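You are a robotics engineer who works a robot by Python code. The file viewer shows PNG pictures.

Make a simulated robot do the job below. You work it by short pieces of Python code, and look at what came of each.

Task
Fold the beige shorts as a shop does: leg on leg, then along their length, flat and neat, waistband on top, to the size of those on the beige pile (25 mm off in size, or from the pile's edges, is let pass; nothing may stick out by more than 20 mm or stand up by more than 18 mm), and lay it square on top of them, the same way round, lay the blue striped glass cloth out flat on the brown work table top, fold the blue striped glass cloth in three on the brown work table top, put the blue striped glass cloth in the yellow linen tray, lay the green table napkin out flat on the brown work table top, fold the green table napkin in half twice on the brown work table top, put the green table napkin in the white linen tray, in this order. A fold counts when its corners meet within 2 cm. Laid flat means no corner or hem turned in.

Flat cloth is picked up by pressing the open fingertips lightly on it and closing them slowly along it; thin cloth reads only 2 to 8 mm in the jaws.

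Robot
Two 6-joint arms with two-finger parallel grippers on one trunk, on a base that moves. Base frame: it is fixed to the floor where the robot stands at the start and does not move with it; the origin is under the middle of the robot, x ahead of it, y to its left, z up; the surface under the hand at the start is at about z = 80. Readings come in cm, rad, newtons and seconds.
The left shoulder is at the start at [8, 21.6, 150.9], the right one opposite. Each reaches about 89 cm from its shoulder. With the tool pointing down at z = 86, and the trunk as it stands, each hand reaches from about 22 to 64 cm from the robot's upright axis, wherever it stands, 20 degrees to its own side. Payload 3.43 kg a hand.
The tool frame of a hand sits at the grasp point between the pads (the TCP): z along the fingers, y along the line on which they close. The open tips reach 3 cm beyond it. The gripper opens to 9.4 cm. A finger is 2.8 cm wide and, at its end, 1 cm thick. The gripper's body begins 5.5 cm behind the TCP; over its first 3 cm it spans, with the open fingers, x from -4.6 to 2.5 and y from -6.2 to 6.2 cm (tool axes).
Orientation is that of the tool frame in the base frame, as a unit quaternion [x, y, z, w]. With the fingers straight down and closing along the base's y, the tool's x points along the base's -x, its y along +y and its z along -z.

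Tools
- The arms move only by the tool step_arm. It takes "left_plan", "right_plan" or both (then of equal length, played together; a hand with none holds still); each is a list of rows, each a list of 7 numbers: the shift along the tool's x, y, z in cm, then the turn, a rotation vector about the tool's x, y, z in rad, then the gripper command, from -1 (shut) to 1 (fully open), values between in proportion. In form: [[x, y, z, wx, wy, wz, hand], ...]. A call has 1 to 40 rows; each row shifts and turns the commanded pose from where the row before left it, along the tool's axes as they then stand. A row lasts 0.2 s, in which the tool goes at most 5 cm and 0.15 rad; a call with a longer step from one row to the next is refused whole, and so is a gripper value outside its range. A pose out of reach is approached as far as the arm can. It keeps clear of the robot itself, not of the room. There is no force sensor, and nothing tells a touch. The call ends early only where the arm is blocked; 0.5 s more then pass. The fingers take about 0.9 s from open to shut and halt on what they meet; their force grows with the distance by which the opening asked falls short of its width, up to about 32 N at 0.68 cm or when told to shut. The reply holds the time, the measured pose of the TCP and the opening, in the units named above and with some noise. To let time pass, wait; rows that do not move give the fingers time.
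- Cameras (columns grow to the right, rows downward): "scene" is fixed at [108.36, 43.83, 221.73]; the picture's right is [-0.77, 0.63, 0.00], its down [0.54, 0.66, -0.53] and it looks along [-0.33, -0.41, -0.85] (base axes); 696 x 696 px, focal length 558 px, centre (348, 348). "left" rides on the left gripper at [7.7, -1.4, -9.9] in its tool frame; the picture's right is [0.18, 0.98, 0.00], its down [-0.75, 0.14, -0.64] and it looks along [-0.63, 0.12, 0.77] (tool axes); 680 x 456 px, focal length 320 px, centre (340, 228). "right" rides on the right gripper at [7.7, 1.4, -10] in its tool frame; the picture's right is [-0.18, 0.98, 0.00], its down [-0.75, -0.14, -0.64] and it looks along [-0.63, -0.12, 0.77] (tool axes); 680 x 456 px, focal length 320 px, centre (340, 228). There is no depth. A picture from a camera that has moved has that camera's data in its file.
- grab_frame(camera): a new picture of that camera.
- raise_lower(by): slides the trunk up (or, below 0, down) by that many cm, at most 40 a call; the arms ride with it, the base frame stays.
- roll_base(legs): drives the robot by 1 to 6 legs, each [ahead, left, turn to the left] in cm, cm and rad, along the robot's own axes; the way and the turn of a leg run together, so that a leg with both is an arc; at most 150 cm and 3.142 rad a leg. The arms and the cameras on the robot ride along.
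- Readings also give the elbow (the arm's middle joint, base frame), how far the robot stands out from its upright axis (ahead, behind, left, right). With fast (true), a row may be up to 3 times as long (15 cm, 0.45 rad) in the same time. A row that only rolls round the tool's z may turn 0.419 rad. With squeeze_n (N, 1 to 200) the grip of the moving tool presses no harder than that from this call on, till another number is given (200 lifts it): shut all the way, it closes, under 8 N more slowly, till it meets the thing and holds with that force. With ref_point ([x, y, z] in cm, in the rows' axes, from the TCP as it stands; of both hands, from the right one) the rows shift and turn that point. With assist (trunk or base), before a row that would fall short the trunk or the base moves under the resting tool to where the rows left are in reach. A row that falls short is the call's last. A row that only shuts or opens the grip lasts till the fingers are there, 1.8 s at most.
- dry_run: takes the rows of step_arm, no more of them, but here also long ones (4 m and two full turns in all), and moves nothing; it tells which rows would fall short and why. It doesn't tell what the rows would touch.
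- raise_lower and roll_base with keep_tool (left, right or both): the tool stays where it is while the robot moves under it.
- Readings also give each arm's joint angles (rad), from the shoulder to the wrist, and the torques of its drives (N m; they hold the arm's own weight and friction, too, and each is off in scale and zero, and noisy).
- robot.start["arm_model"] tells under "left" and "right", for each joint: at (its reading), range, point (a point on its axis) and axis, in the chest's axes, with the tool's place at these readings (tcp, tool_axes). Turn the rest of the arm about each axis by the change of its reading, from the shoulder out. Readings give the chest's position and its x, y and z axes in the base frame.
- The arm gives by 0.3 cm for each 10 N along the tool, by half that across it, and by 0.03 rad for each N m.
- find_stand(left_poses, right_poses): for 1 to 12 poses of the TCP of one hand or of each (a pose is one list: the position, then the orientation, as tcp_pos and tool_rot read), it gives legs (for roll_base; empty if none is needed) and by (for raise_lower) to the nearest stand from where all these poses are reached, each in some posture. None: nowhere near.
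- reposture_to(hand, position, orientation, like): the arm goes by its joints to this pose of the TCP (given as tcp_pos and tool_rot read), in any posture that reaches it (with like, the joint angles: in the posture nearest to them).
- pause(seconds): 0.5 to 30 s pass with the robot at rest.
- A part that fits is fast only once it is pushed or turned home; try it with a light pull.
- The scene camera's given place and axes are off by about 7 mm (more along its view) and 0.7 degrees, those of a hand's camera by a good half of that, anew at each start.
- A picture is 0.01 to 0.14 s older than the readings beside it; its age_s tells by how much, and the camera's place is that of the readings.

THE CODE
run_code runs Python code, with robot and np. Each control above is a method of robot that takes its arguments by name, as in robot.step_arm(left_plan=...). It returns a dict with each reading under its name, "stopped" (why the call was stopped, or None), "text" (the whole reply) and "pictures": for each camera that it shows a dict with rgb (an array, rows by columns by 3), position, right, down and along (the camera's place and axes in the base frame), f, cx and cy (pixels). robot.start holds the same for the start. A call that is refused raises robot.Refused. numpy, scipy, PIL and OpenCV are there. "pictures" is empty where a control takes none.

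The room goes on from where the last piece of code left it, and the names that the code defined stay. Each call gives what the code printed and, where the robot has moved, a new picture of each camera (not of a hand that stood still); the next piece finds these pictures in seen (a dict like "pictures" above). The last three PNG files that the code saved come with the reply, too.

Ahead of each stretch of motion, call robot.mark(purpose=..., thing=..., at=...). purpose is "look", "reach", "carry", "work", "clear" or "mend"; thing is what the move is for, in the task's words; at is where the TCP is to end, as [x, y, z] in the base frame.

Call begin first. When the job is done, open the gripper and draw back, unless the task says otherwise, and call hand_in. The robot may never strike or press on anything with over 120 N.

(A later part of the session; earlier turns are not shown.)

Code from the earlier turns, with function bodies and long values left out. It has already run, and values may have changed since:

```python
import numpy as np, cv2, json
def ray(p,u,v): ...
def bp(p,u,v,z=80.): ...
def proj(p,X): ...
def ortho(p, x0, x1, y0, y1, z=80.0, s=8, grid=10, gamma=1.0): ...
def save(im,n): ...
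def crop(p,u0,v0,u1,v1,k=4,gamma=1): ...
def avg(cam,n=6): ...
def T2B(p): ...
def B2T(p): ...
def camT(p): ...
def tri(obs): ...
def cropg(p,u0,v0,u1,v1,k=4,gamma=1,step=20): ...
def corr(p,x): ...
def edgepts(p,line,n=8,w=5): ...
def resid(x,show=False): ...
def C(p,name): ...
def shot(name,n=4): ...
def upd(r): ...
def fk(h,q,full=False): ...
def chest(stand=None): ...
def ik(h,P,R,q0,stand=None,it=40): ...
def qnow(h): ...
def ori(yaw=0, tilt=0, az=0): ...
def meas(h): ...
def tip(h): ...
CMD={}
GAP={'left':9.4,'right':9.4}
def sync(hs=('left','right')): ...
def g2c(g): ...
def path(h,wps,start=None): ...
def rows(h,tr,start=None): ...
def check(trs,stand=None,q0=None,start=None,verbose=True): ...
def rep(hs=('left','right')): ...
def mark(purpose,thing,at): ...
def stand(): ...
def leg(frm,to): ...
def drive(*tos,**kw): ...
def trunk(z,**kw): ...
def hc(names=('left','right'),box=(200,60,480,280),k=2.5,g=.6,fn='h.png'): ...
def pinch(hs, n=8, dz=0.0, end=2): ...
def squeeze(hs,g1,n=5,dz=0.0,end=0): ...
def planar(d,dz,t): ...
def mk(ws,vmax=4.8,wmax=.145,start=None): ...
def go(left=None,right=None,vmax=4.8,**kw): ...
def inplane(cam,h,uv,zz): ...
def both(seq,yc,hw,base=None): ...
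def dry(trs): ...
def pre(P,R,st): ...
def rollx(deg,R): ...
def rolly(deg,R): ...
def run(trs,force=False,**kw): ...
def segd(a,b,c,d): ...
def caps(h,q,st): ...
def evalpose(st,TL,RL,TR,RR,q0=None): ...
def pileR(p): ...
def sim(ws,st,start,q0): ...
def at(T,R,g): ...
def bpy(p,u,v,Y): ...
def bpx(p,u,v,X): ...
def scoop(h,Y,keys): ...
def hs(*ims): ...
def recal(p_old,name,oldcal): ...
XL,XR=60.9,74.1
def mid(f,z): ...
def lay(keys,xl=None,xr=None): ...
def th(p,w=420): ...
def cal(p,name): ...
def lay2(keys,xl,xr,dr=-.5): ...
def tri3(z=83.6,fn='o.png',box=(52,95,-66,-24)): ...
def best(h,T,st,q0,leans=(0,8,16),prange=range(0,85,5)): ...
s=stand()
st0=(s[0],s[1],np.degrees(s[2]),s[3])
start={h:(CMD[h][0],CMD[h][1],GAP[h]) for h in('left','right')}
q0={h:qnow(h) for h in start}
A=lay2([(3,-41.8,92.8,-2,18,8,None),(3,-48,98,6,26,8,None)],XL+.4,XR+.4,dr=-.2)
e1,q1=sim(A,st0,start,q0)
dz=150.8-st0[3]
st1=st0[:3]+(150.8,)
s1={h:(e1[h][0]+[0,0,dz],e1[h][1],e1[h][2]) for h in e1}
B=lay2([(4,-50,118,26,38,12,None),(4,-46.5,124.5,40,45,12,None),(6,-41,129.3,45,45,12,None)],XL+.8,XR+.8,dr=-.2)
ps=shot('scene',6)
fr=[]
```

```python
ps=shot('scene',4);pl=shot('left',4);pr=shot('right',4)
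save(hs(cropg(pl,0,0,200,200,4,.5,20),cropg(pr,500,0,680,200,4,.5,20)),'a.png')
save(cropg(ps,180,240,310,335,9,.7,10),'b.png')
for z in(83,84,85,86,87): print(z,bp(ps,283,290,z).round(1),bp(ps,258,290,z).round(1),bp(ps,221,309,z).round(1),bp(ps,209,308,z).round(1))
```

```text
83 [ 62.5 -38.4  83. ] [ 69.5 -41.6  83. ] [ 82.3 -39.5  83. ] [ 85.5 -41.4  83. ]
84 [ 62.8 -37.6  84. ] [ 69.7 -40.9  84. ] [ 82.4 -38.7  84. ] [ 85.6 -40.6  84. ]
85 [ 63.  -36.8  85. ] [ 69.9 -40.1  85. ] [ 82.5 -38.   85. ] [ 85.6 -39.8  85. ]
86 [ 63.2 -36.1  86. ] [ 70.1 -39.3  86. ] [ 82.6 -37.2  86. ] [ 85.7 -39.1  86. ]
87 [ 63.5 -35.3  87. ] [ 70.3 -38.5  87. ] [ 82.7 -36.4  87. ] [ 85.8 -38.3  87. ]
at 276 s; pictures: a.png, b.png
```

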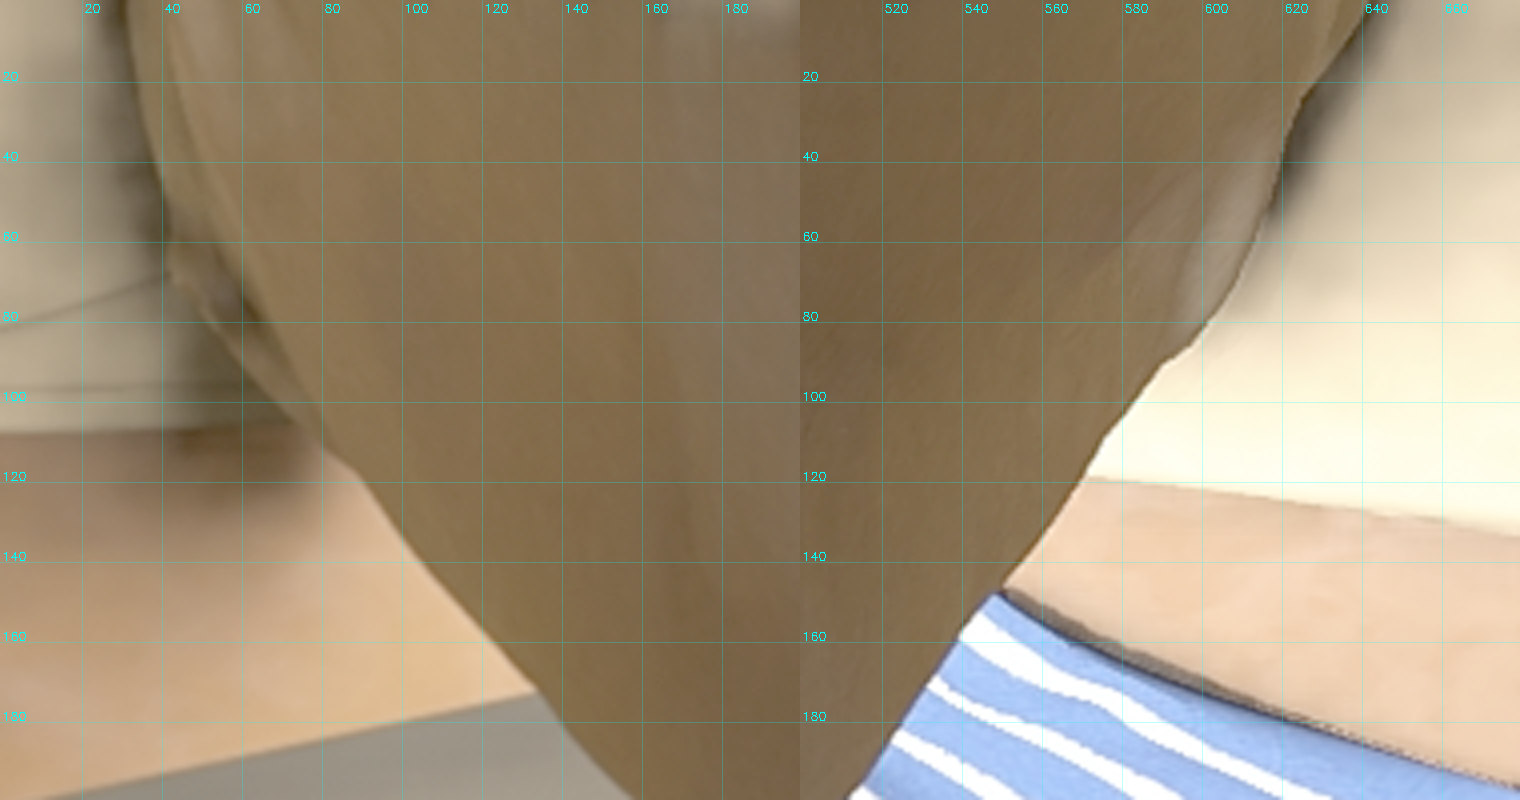

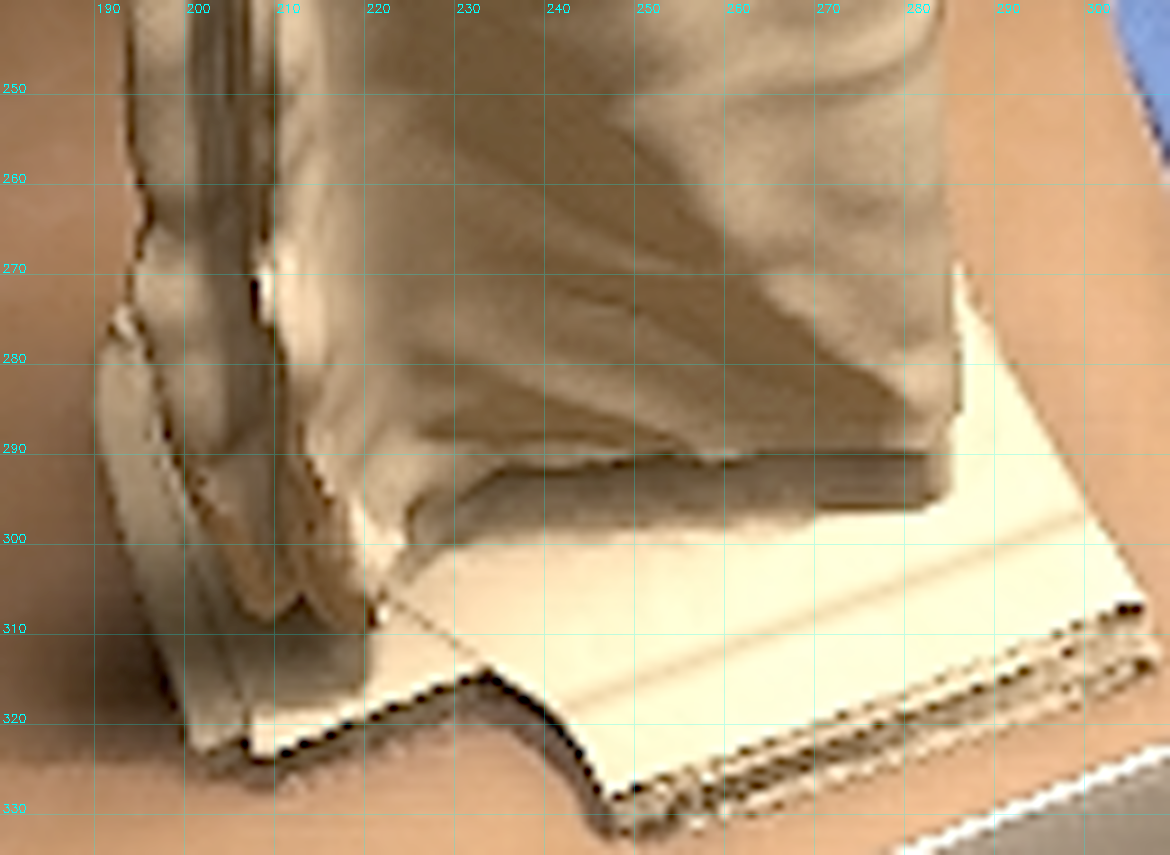

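```python
mark('mend','beige shorts',[68,-51,120])
go(**lay2([(7,-36.6,129.0,45,45,12,None),(4,-37.8,126.9,45,45,12,None),(3,-41.8,124.8,43,45,12,None),(3,-45.8,121.3,35,42,12,None),(3,-49.8,117.2,25,38,12,None)],XL+.7,XR+.7,dr=-.4))
ps=shot('scene',4);pl=shot('left',3);pr=shot('right',3)
save(cropg(ps,170,170,320,345,6,.7,10),'b.png')
save(ortho(ps,52,95,-66,-24,83,s=16,grid=5),'o.png')
```

```text
left n 20 OK err 0.001 marg 0.06@0 elbowz 126 dq 0.07 |q6|min 1.89 q4min 1.31 step 2.2 turn 0.065 [-0.92  0.74  1.32 -0.5  -1.9   0.03]
right n 20 OK err 0.001 marg 0.14@19 elbowz 120 dq 0.04 |q6|min 1.78 q4min 1.59 step 2.3 turn 0.026 [ 0.38  0.48  1.72  0.65 -1.86 -2.49]
  left tip [ 61.7  -50.01 117.29] d [ 0.09 -0.22  0.08] drot 0.005 gap 0.81 t 280.2
  right tip [ 74.81 -50.14 117.19] d [ 0.04  0.04 -0.02] drot 0.012 gap 0.9 t 280.2
at 281 s; pictures: scene, right, left, b.png, o.png
```

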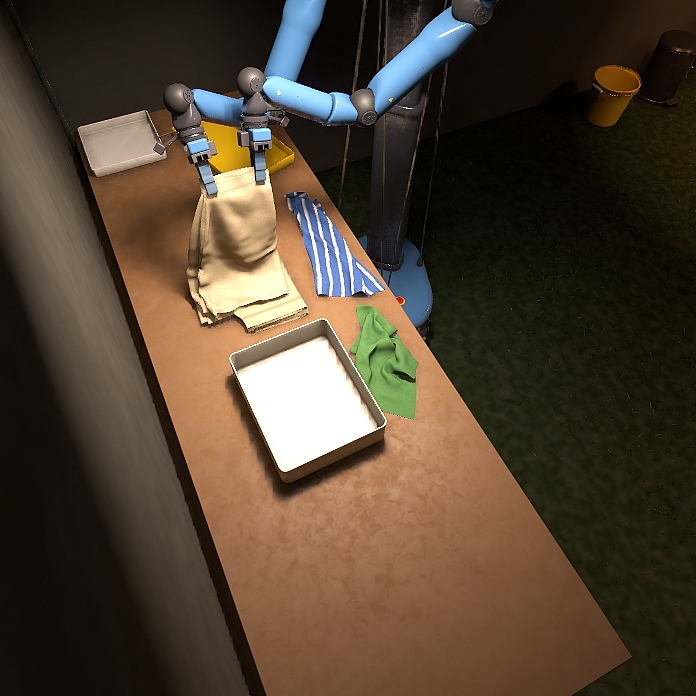

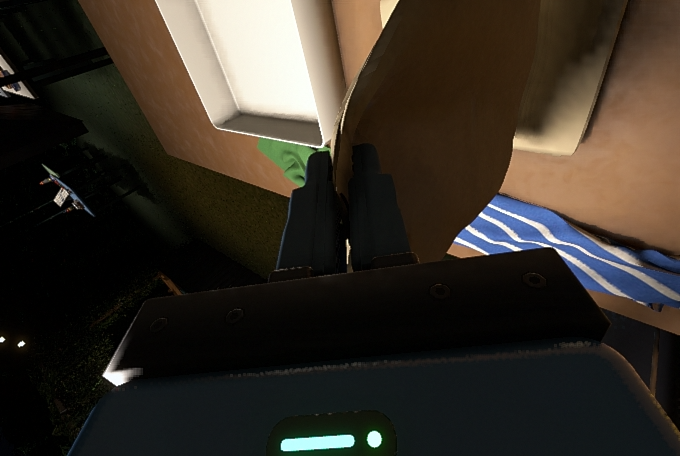

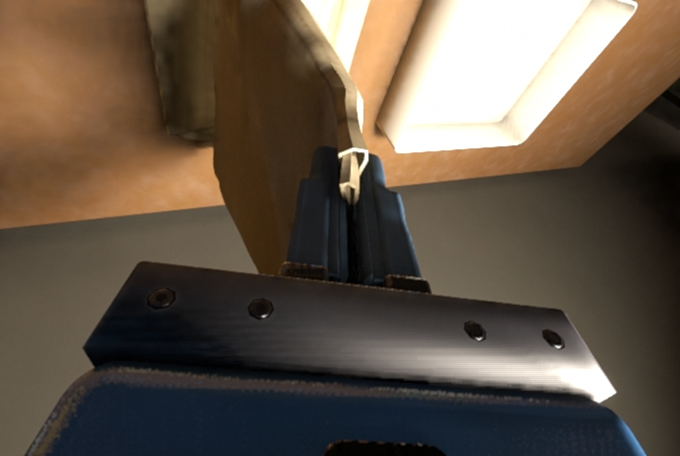

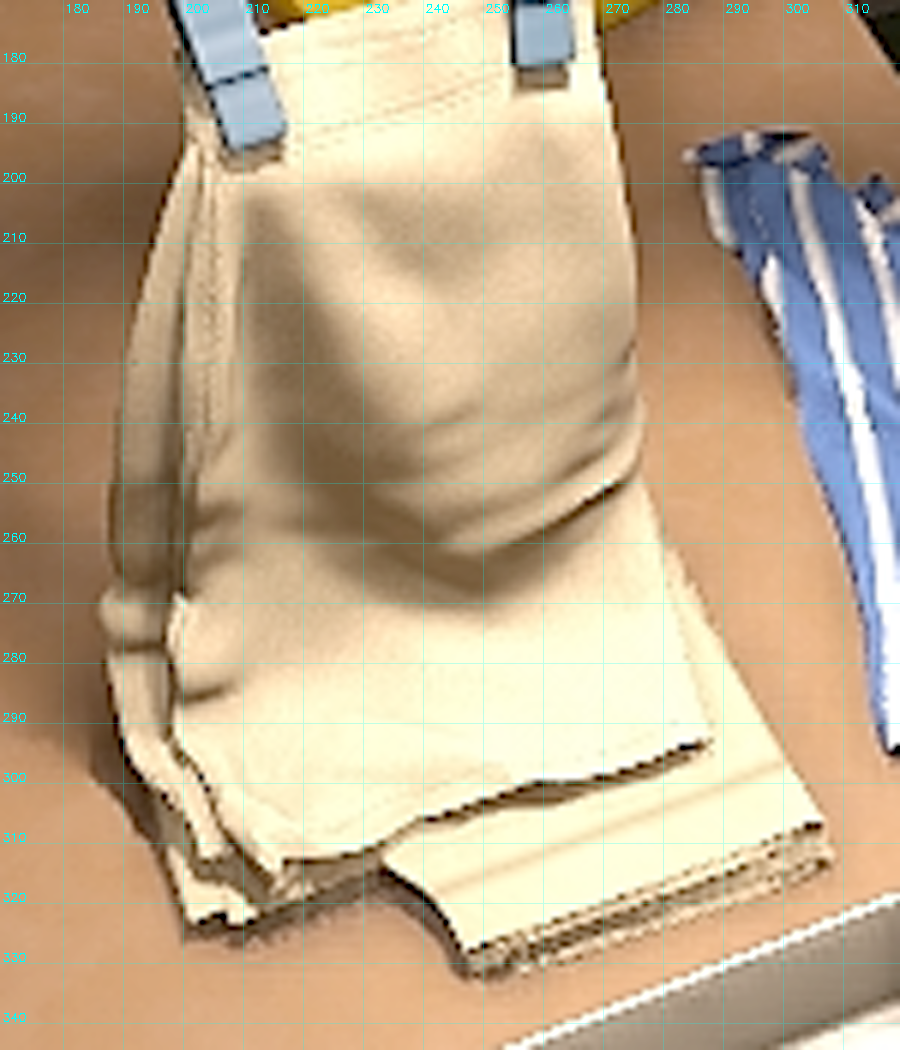

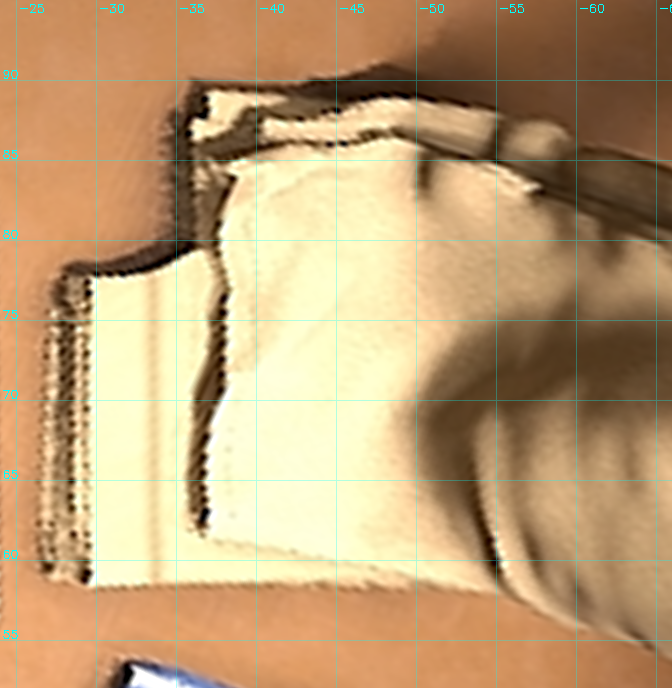

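```python
mark('mend','beige shorts',[68,-51,116])
w=lay2([(3,-45,122,36,42,12,None),(4,-39,127.3,45,45,12,None),(3,-37.3,129,45,45,12,None),(7,-33.2,129.0,45,45,12,None),(4,-34.3,126.9,45,45,12,None),(3,-38.3,124.8,43,45,12,None),(3,-42.5,121.3,36,42,12,None),(3,-46.8,117.2,27,39,11,None),(3,-50.5,113.3,20,36,10,None)],XL+.6,XR+.6,dr=0.1)
go(**w)
ps=shot('scene',4);pl=shot('left',3);pr=shot('right',3)
save(cropg(ps,170,170,320,345,6,.7,10),'b.png')
save(ortho(ps,52,95,-66,-24,83,s=16,grid=5),'o.png')
```

```text
left n 33 OK err 0.001 marg 0.08@3 elbowz 126 dq 0.08 |q6|min 1.84 q4min 1.26 step 2.6 turn 0.073 [-0.89  0.72  1.26 -0.39 -1.84  0.06]
right n 33 OK err 0.001 marg 0.15@0 elbowz 119 dq 0.05 |q6|min 1.71 q4min 1.49 step 2.9 turn 0.027 [ 0.37  0.44  1.67  0.6  -1.8  -2.54]
  left tip [ 61.67 -50.66 113.26] d [ 0.18 -0.18 -0.05] drot 0.010 gap 0.81 t 287.8
  right tip [ 74.52 -50.33 113.52] d [-0.17  0.04  0.19] drot 0.013 gap 0.9 t 287.8
at 289 s; pictures: scene, right, left, b.png, o.png
```

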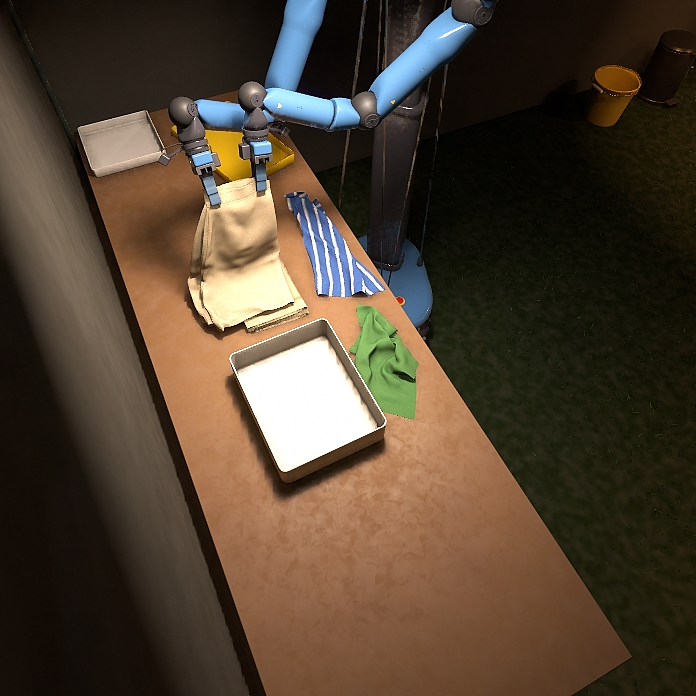

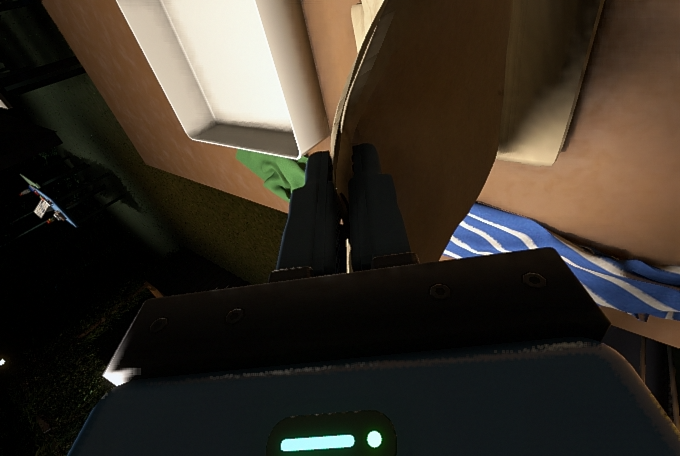

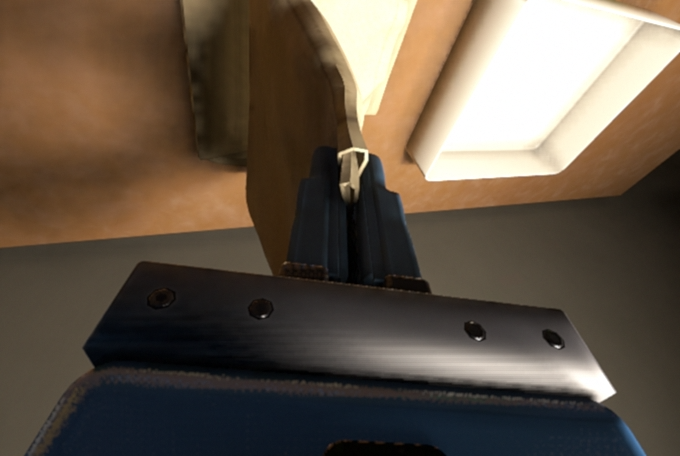

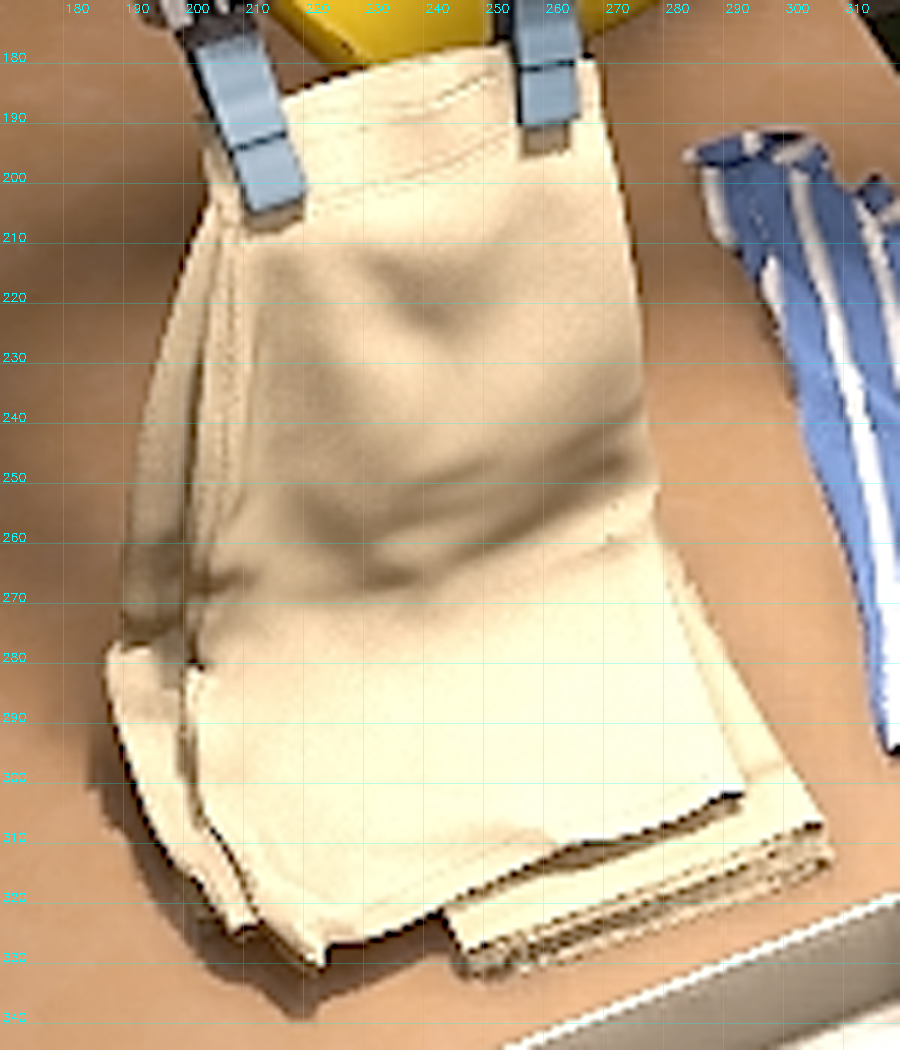

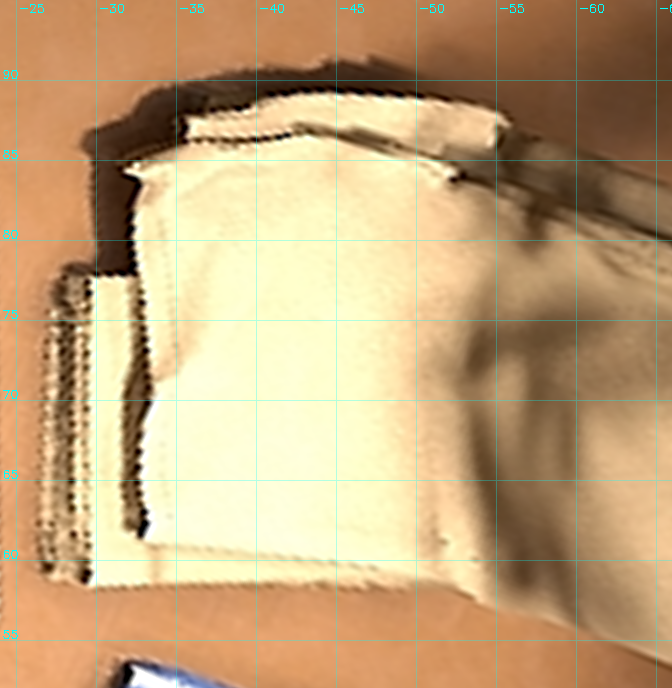

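```python
mark('work','beige shorts',[67,-53,121])
go(**lay2([(6,-50.8,118.5,27,39,12,None)],XL-.6,XR-.8,dr=-2.6))
ps=shot('scene',4)
save(cropg(ps,170,170,320,345,6,.7,10),'b.png')
save(ortho(ps,52,95,-66,-24,83,s=16,grid=5),'o.png')
```

```text
left n 6 OK err 0.001 marg 0.06@5 elbowz 126 dq 0.03 |q6|min 1.85 q4min 1.27 step 1.3 turn 0.026 [-0.95  0.73  1.37 -0.55 -1.95  0.02]
right n 6 OK err 0.001 marg 0.07@5 elbowz 119 dq 0.04 |q6|min 1.81 q4min 1.68 step 1.5 turn 0.011 [ 0.44  0.43  1.83  0.7  -1.94 -2.48]
  left tip [ 60.47 -50.9  118.66] d [ 0.18 -0.1   0.16] drot 0.005 gap 0.81 t 290.2
  right tip [ 73.36 -53.41 118.57] d [ 0.06 -0.01  0.07] drot 0.002 gap 0.9 t 290.2
at 291 s; pictures: scene, right, left, b.png, o.png
```

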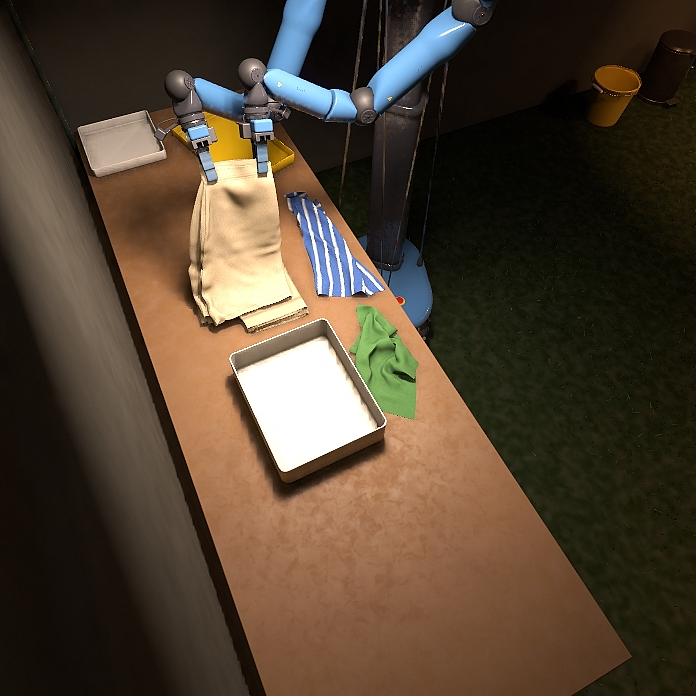

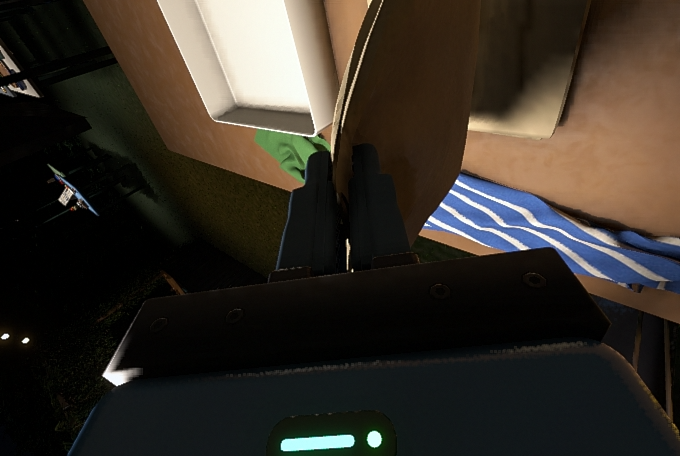

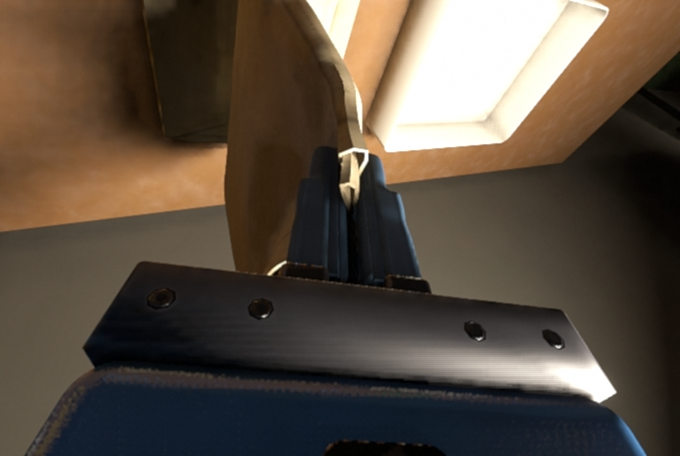

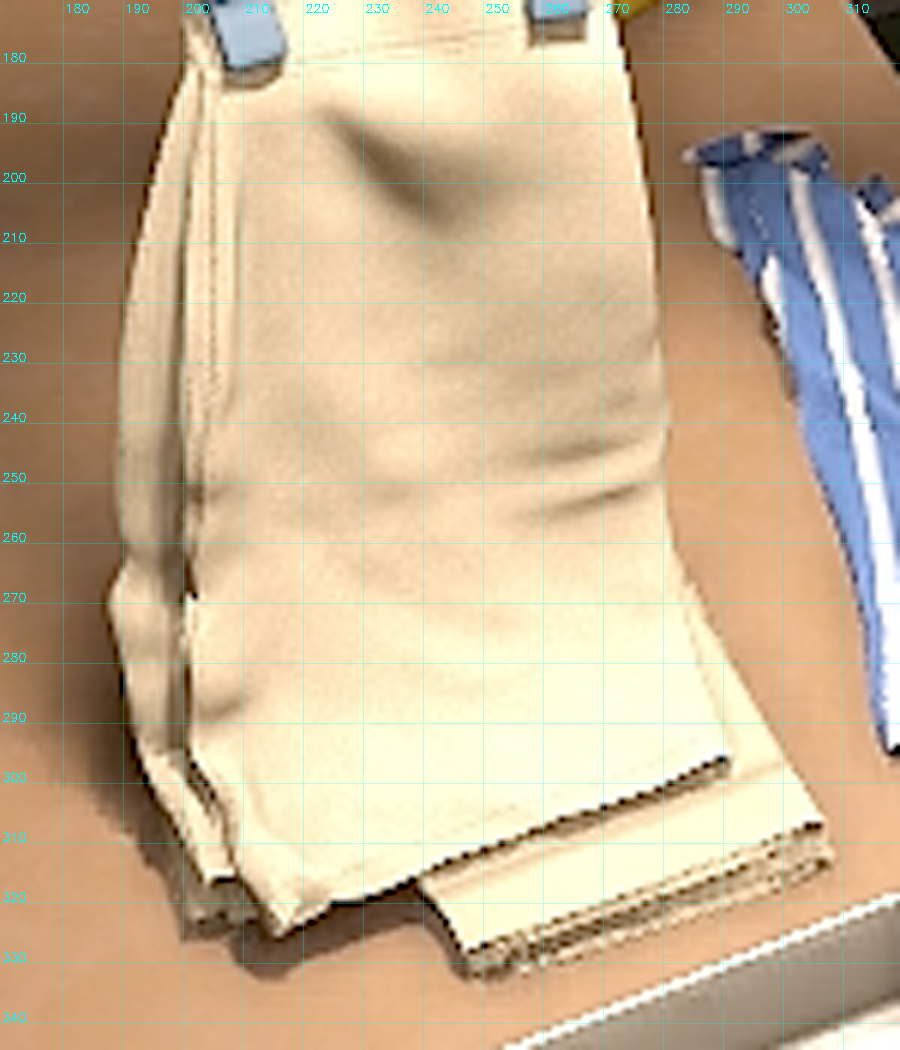

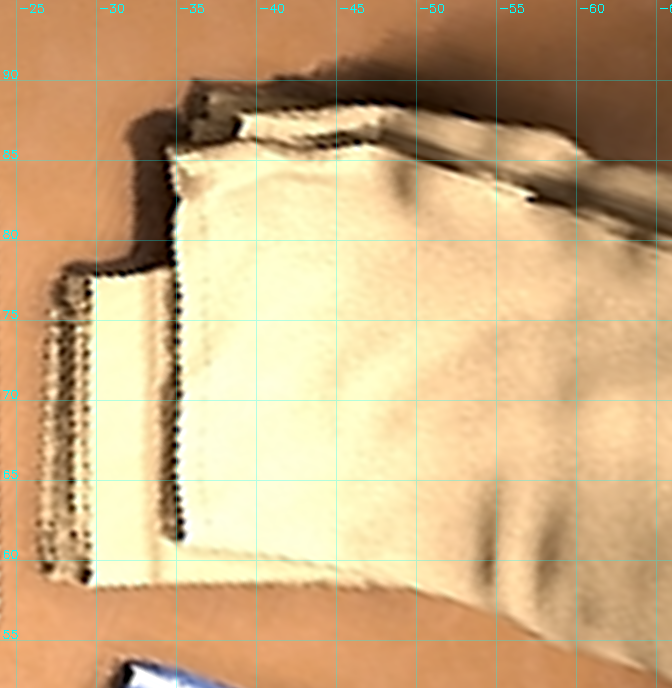

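```python
mark('work','beige shorts',[67.5,-36,89.5])
A=lay2([(3,-53.8,114,18,36,10,None),(3,-55.8,110.3,10,32,8,None),(3,-51.5,109.3,8,30,8,None)],XL+.2,XR+.2,dr=-1.2)
go(**A)
trunk(140.0)
go(**lay2([(4,-46,97.6,3,25,8,None),(3,-41.2,92.8,-2,18,8,None),(5,-36.1,86.8,-10,8,8,None)],XL+.2,XR+.2,dr=-.3))
ps=shot('scene',6);pl=shot('left',3);pr=shot('right',3)
tri3()
save(cropg(ps,170,210,330,345,8,.9,10),'b.png')
```

```text
left n 9 OK err 0.001 marg 0.07@0 elbowz 125 dq 0.07 |q6|min 1.79 q4min 1.20 step 2.1 turn 0.060 [-0.83  0.69  1.23 -0.16 -1.79  0.06]
right n 9 OK err 0.001 marg 0.08@0 elbowz 118 dq 0.05 |q6|min 1.80 q4min 1.64 step 2.1 turn 0.025 [ 0.37  0.4   1.64  0.5  -1.8  -2.6 ]
  left tip [ 61.3  -51.55 109.34] d [ 0.19 -0.06  0.04] drot 0.006 gap 0.81 t 293.6
  right tip [ 74.2  -52.58 109.24] d [-0.08  0.09 -0.08] drot 0.012 gap 0.9 t 293.6
trunk 140.1 None
left n 12 OK err 0.001 marg 0.22@0 elbowz 114 dq 0.10 |q6|min 1.37 q4min 0.66 step 2.6 turn 0.032 [-0.44  0.79  0.66  0.21 -1.37 -0.34]
right n 12 OK err 0.000 marg 0.21@0 elbowz 108 dq 0.18 |q6|min 1.25 q4min 0.44 step 2.6 turn 0.042 [-0.02  0.91  0.44  0.11 -1.25 -2.41]
  left tip [ 61.13 -36.29  86.72] d [ 0.03 -0.19 -0.08] drot 0.002 gap 0.81 t 299.0
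  right tip [ 74.54 -36.24  86.72] d [ 0.23  0.15 -0.08] drot 0.007 gap 0.9 t 299.0
at 299 s; pictures: scene, right, left, o.png, b.png
```

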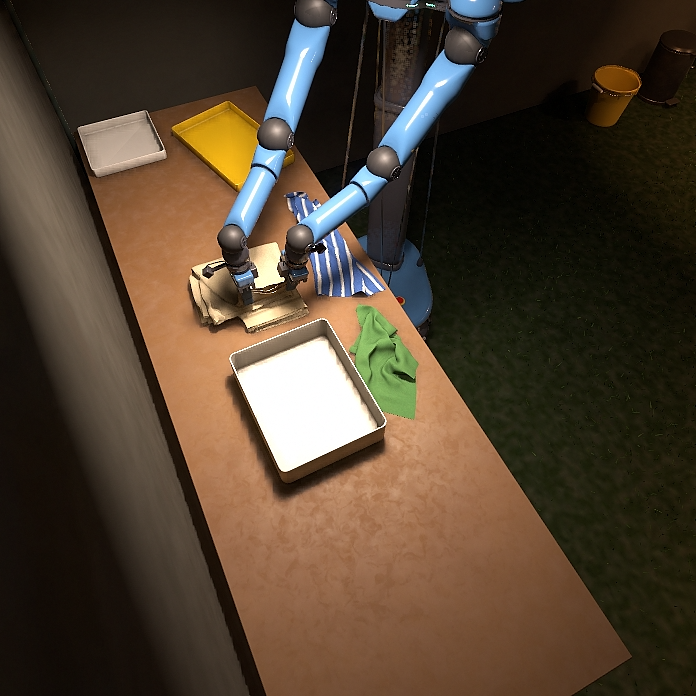

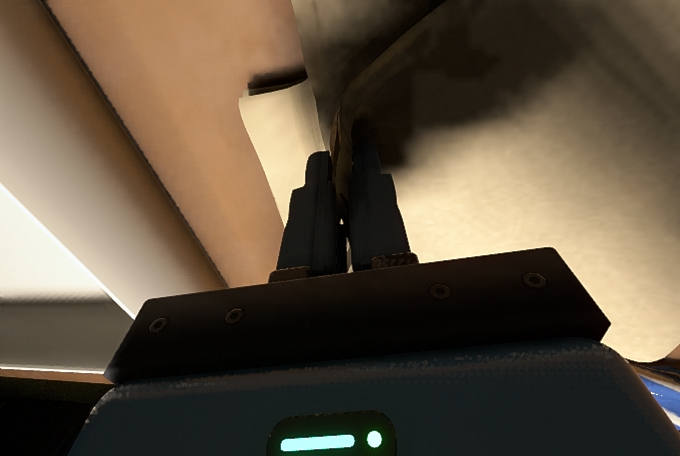

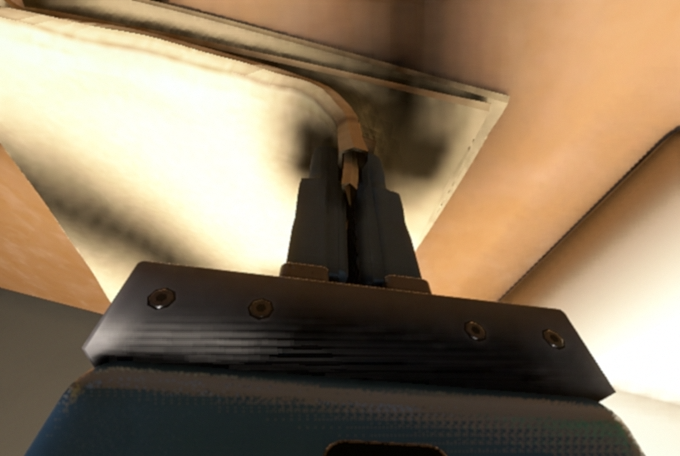

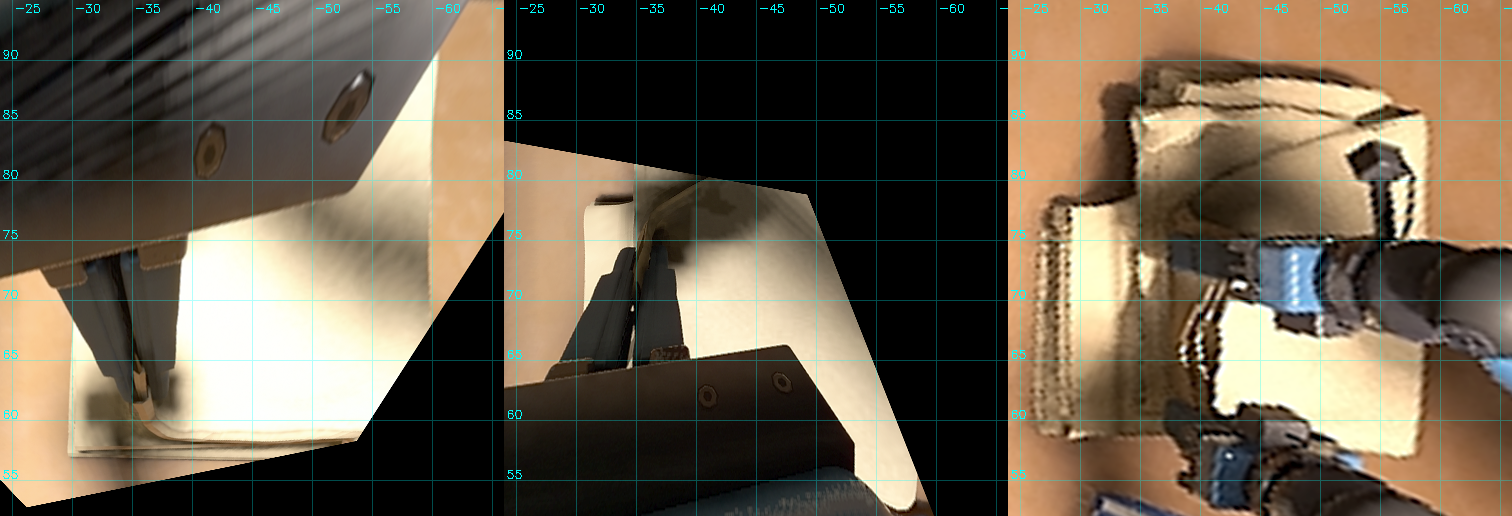

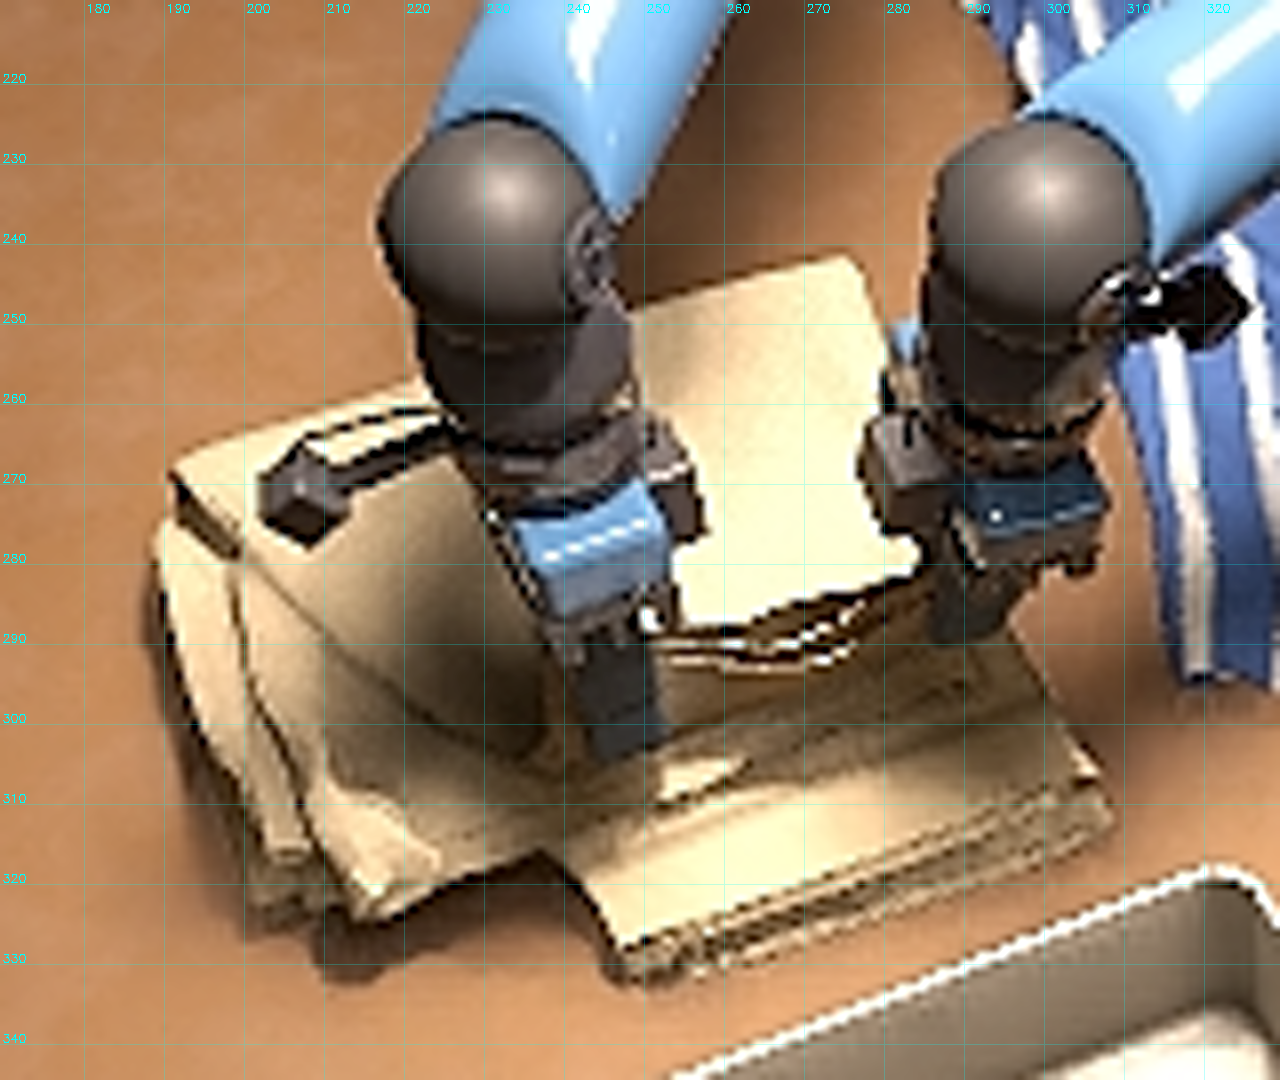

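```python
mark('clear','beige shorts',[67,-38,103])
L=[(3,[61.1,-35.6,86.9],None,4.0),(3,[61.1,-33.4,88.2],None,7.5),(3,[60,-33.5,94],rolly(10,pileR(-4)[0]),7.5),(4,[55,-39,100],rolly(14,pileR(0)[0]),7.5)]
Rr=[(3,[74.3,-35.9,86.9],None,4.0),(3,[74.3,-33.7,88.2],pileR(12)[1],7.5),(3,[75,-33.8,94],pileR(14)[1],7.5),(4,[80,-42,104],rolly(8,pileR(14)[1]),7.5)]
go(left=L,right=Rr)
ps=shot('scene',6);pl=shot('left',3);pr=shot('right',3)
tri3(84)
save(cropg(ps,170,210,330,345,8,1.1,10),'b.png')
```

```text
left n 13 OK err 0.000 marg 0.14@12 elbowz 110 dq 0.18 |q6|min 1.37 q4min 0.63 step 3.3 turn 0.042 [-0.52  0.48  1.62  0.05 -1.87 -0.19]
right n 13 OK err 0.001 marg 0.21@4 elbowz 116 dq 0.17 |q6|min 1.13 q4min 0.24 step 4.6 turn 0.041 [ 0.11  0.76  1.26  0.12 -1.76 -2.5 ]
  left tip [ 55.02 -39.03  99.92] d [ 0.01 -0.03 -0.08] drot 0.006 gap 7.47 t 302.6
  right tip [ 80.08 -41.91 103.92] d [ 0.07  0.08 -0.08] drot 0.005 gap 7.54 t 302.6
at 303 s; pictures: scene, right, left, o.png, b.png
```

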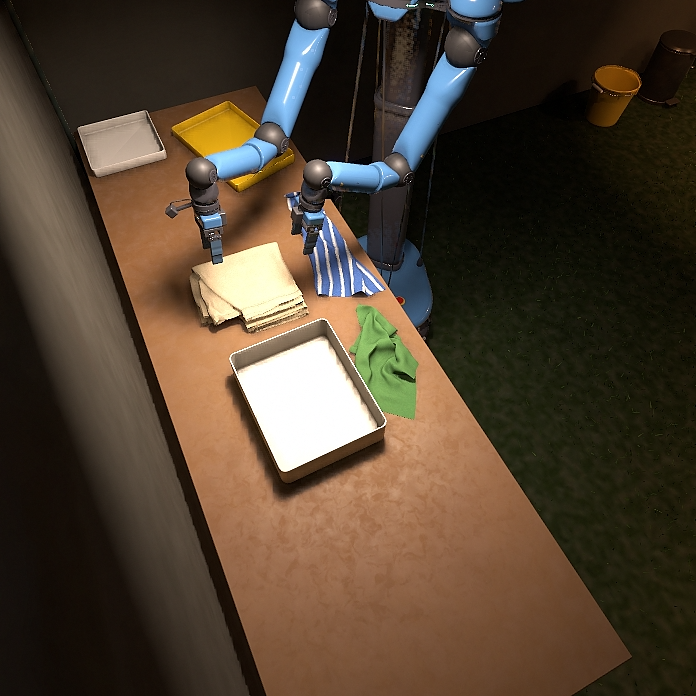

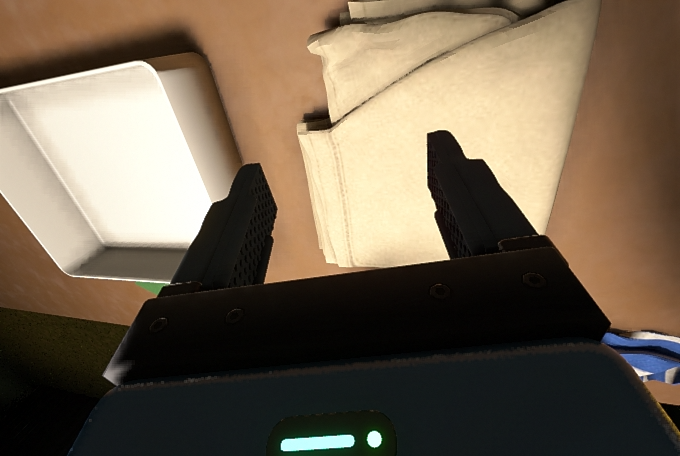

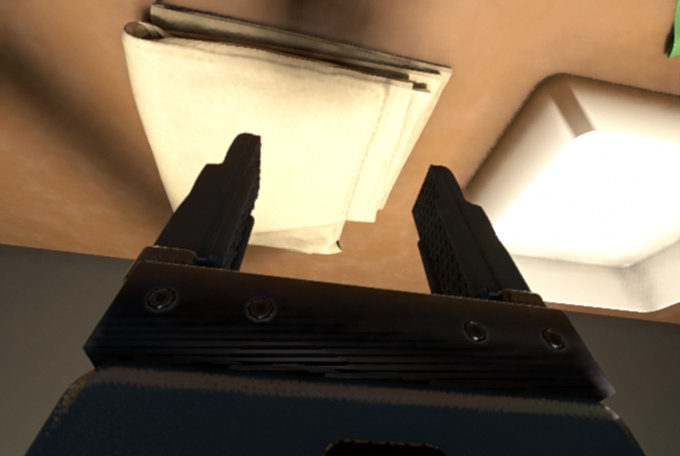

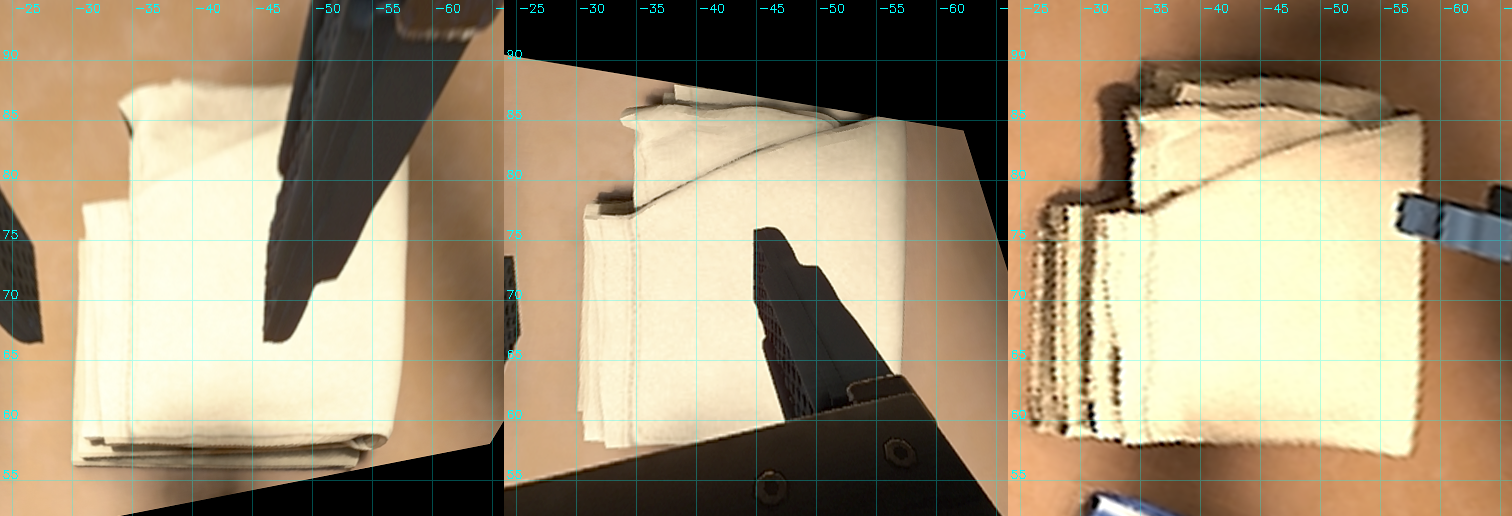

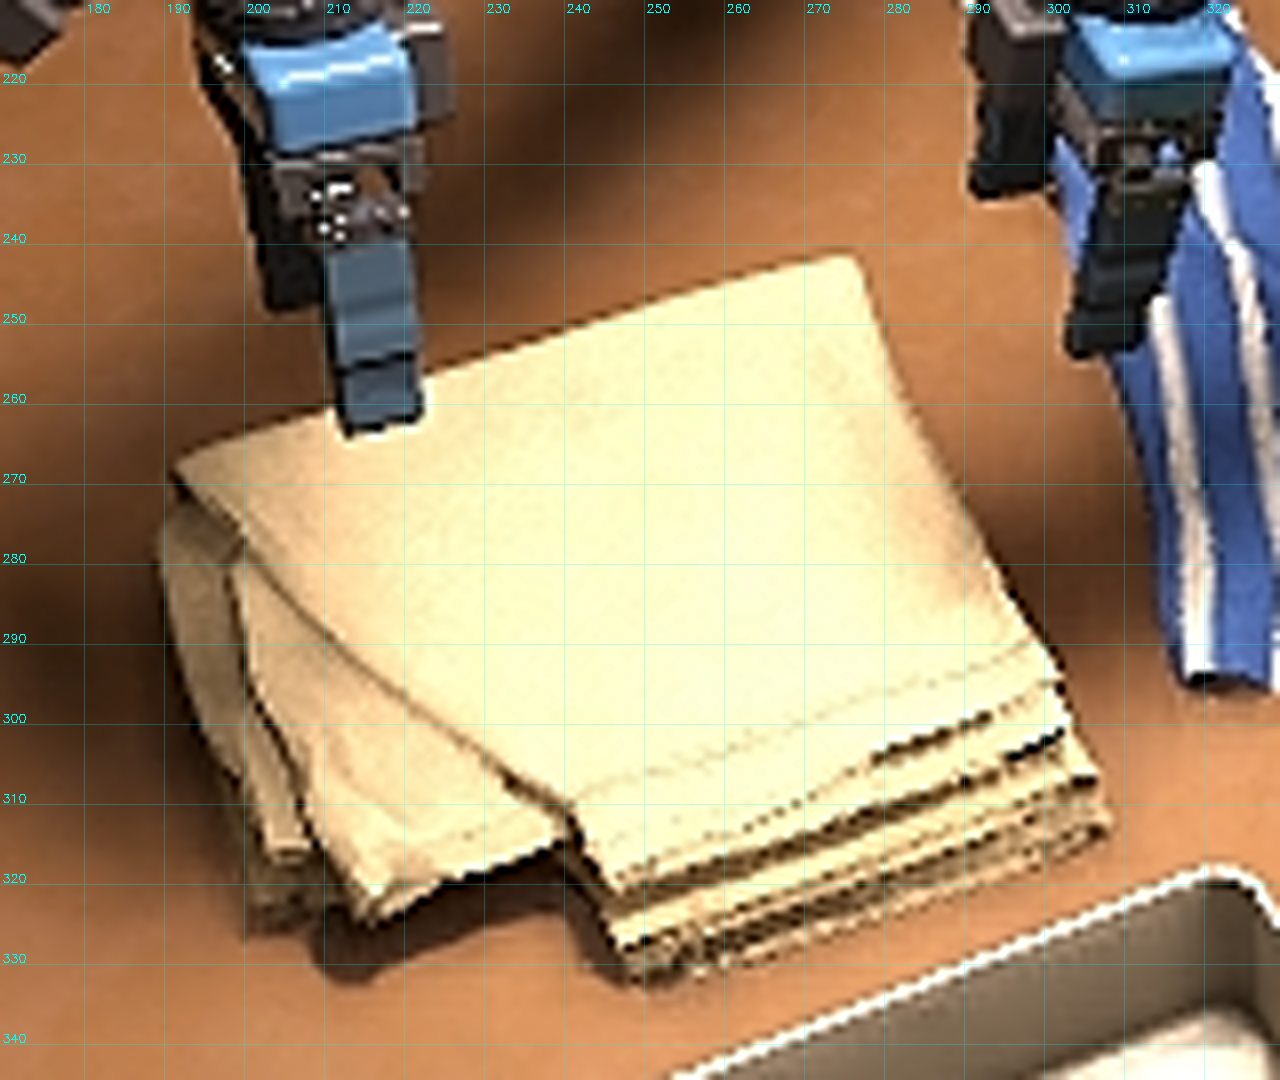

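```python
save(cropg(pl,110,0,470,130,4,.8,20),'a.png')
save(cropg(pr,290,0,610,160,4,1,20),'b.png')
print(pl['position'],pr['position'])
```

```text
[ 44.29294963 -40.39816068 110.56060225] [ 86.02608837 -46.35803768 117.40270852]
at 303 s; pictures: a.png, b.png
```

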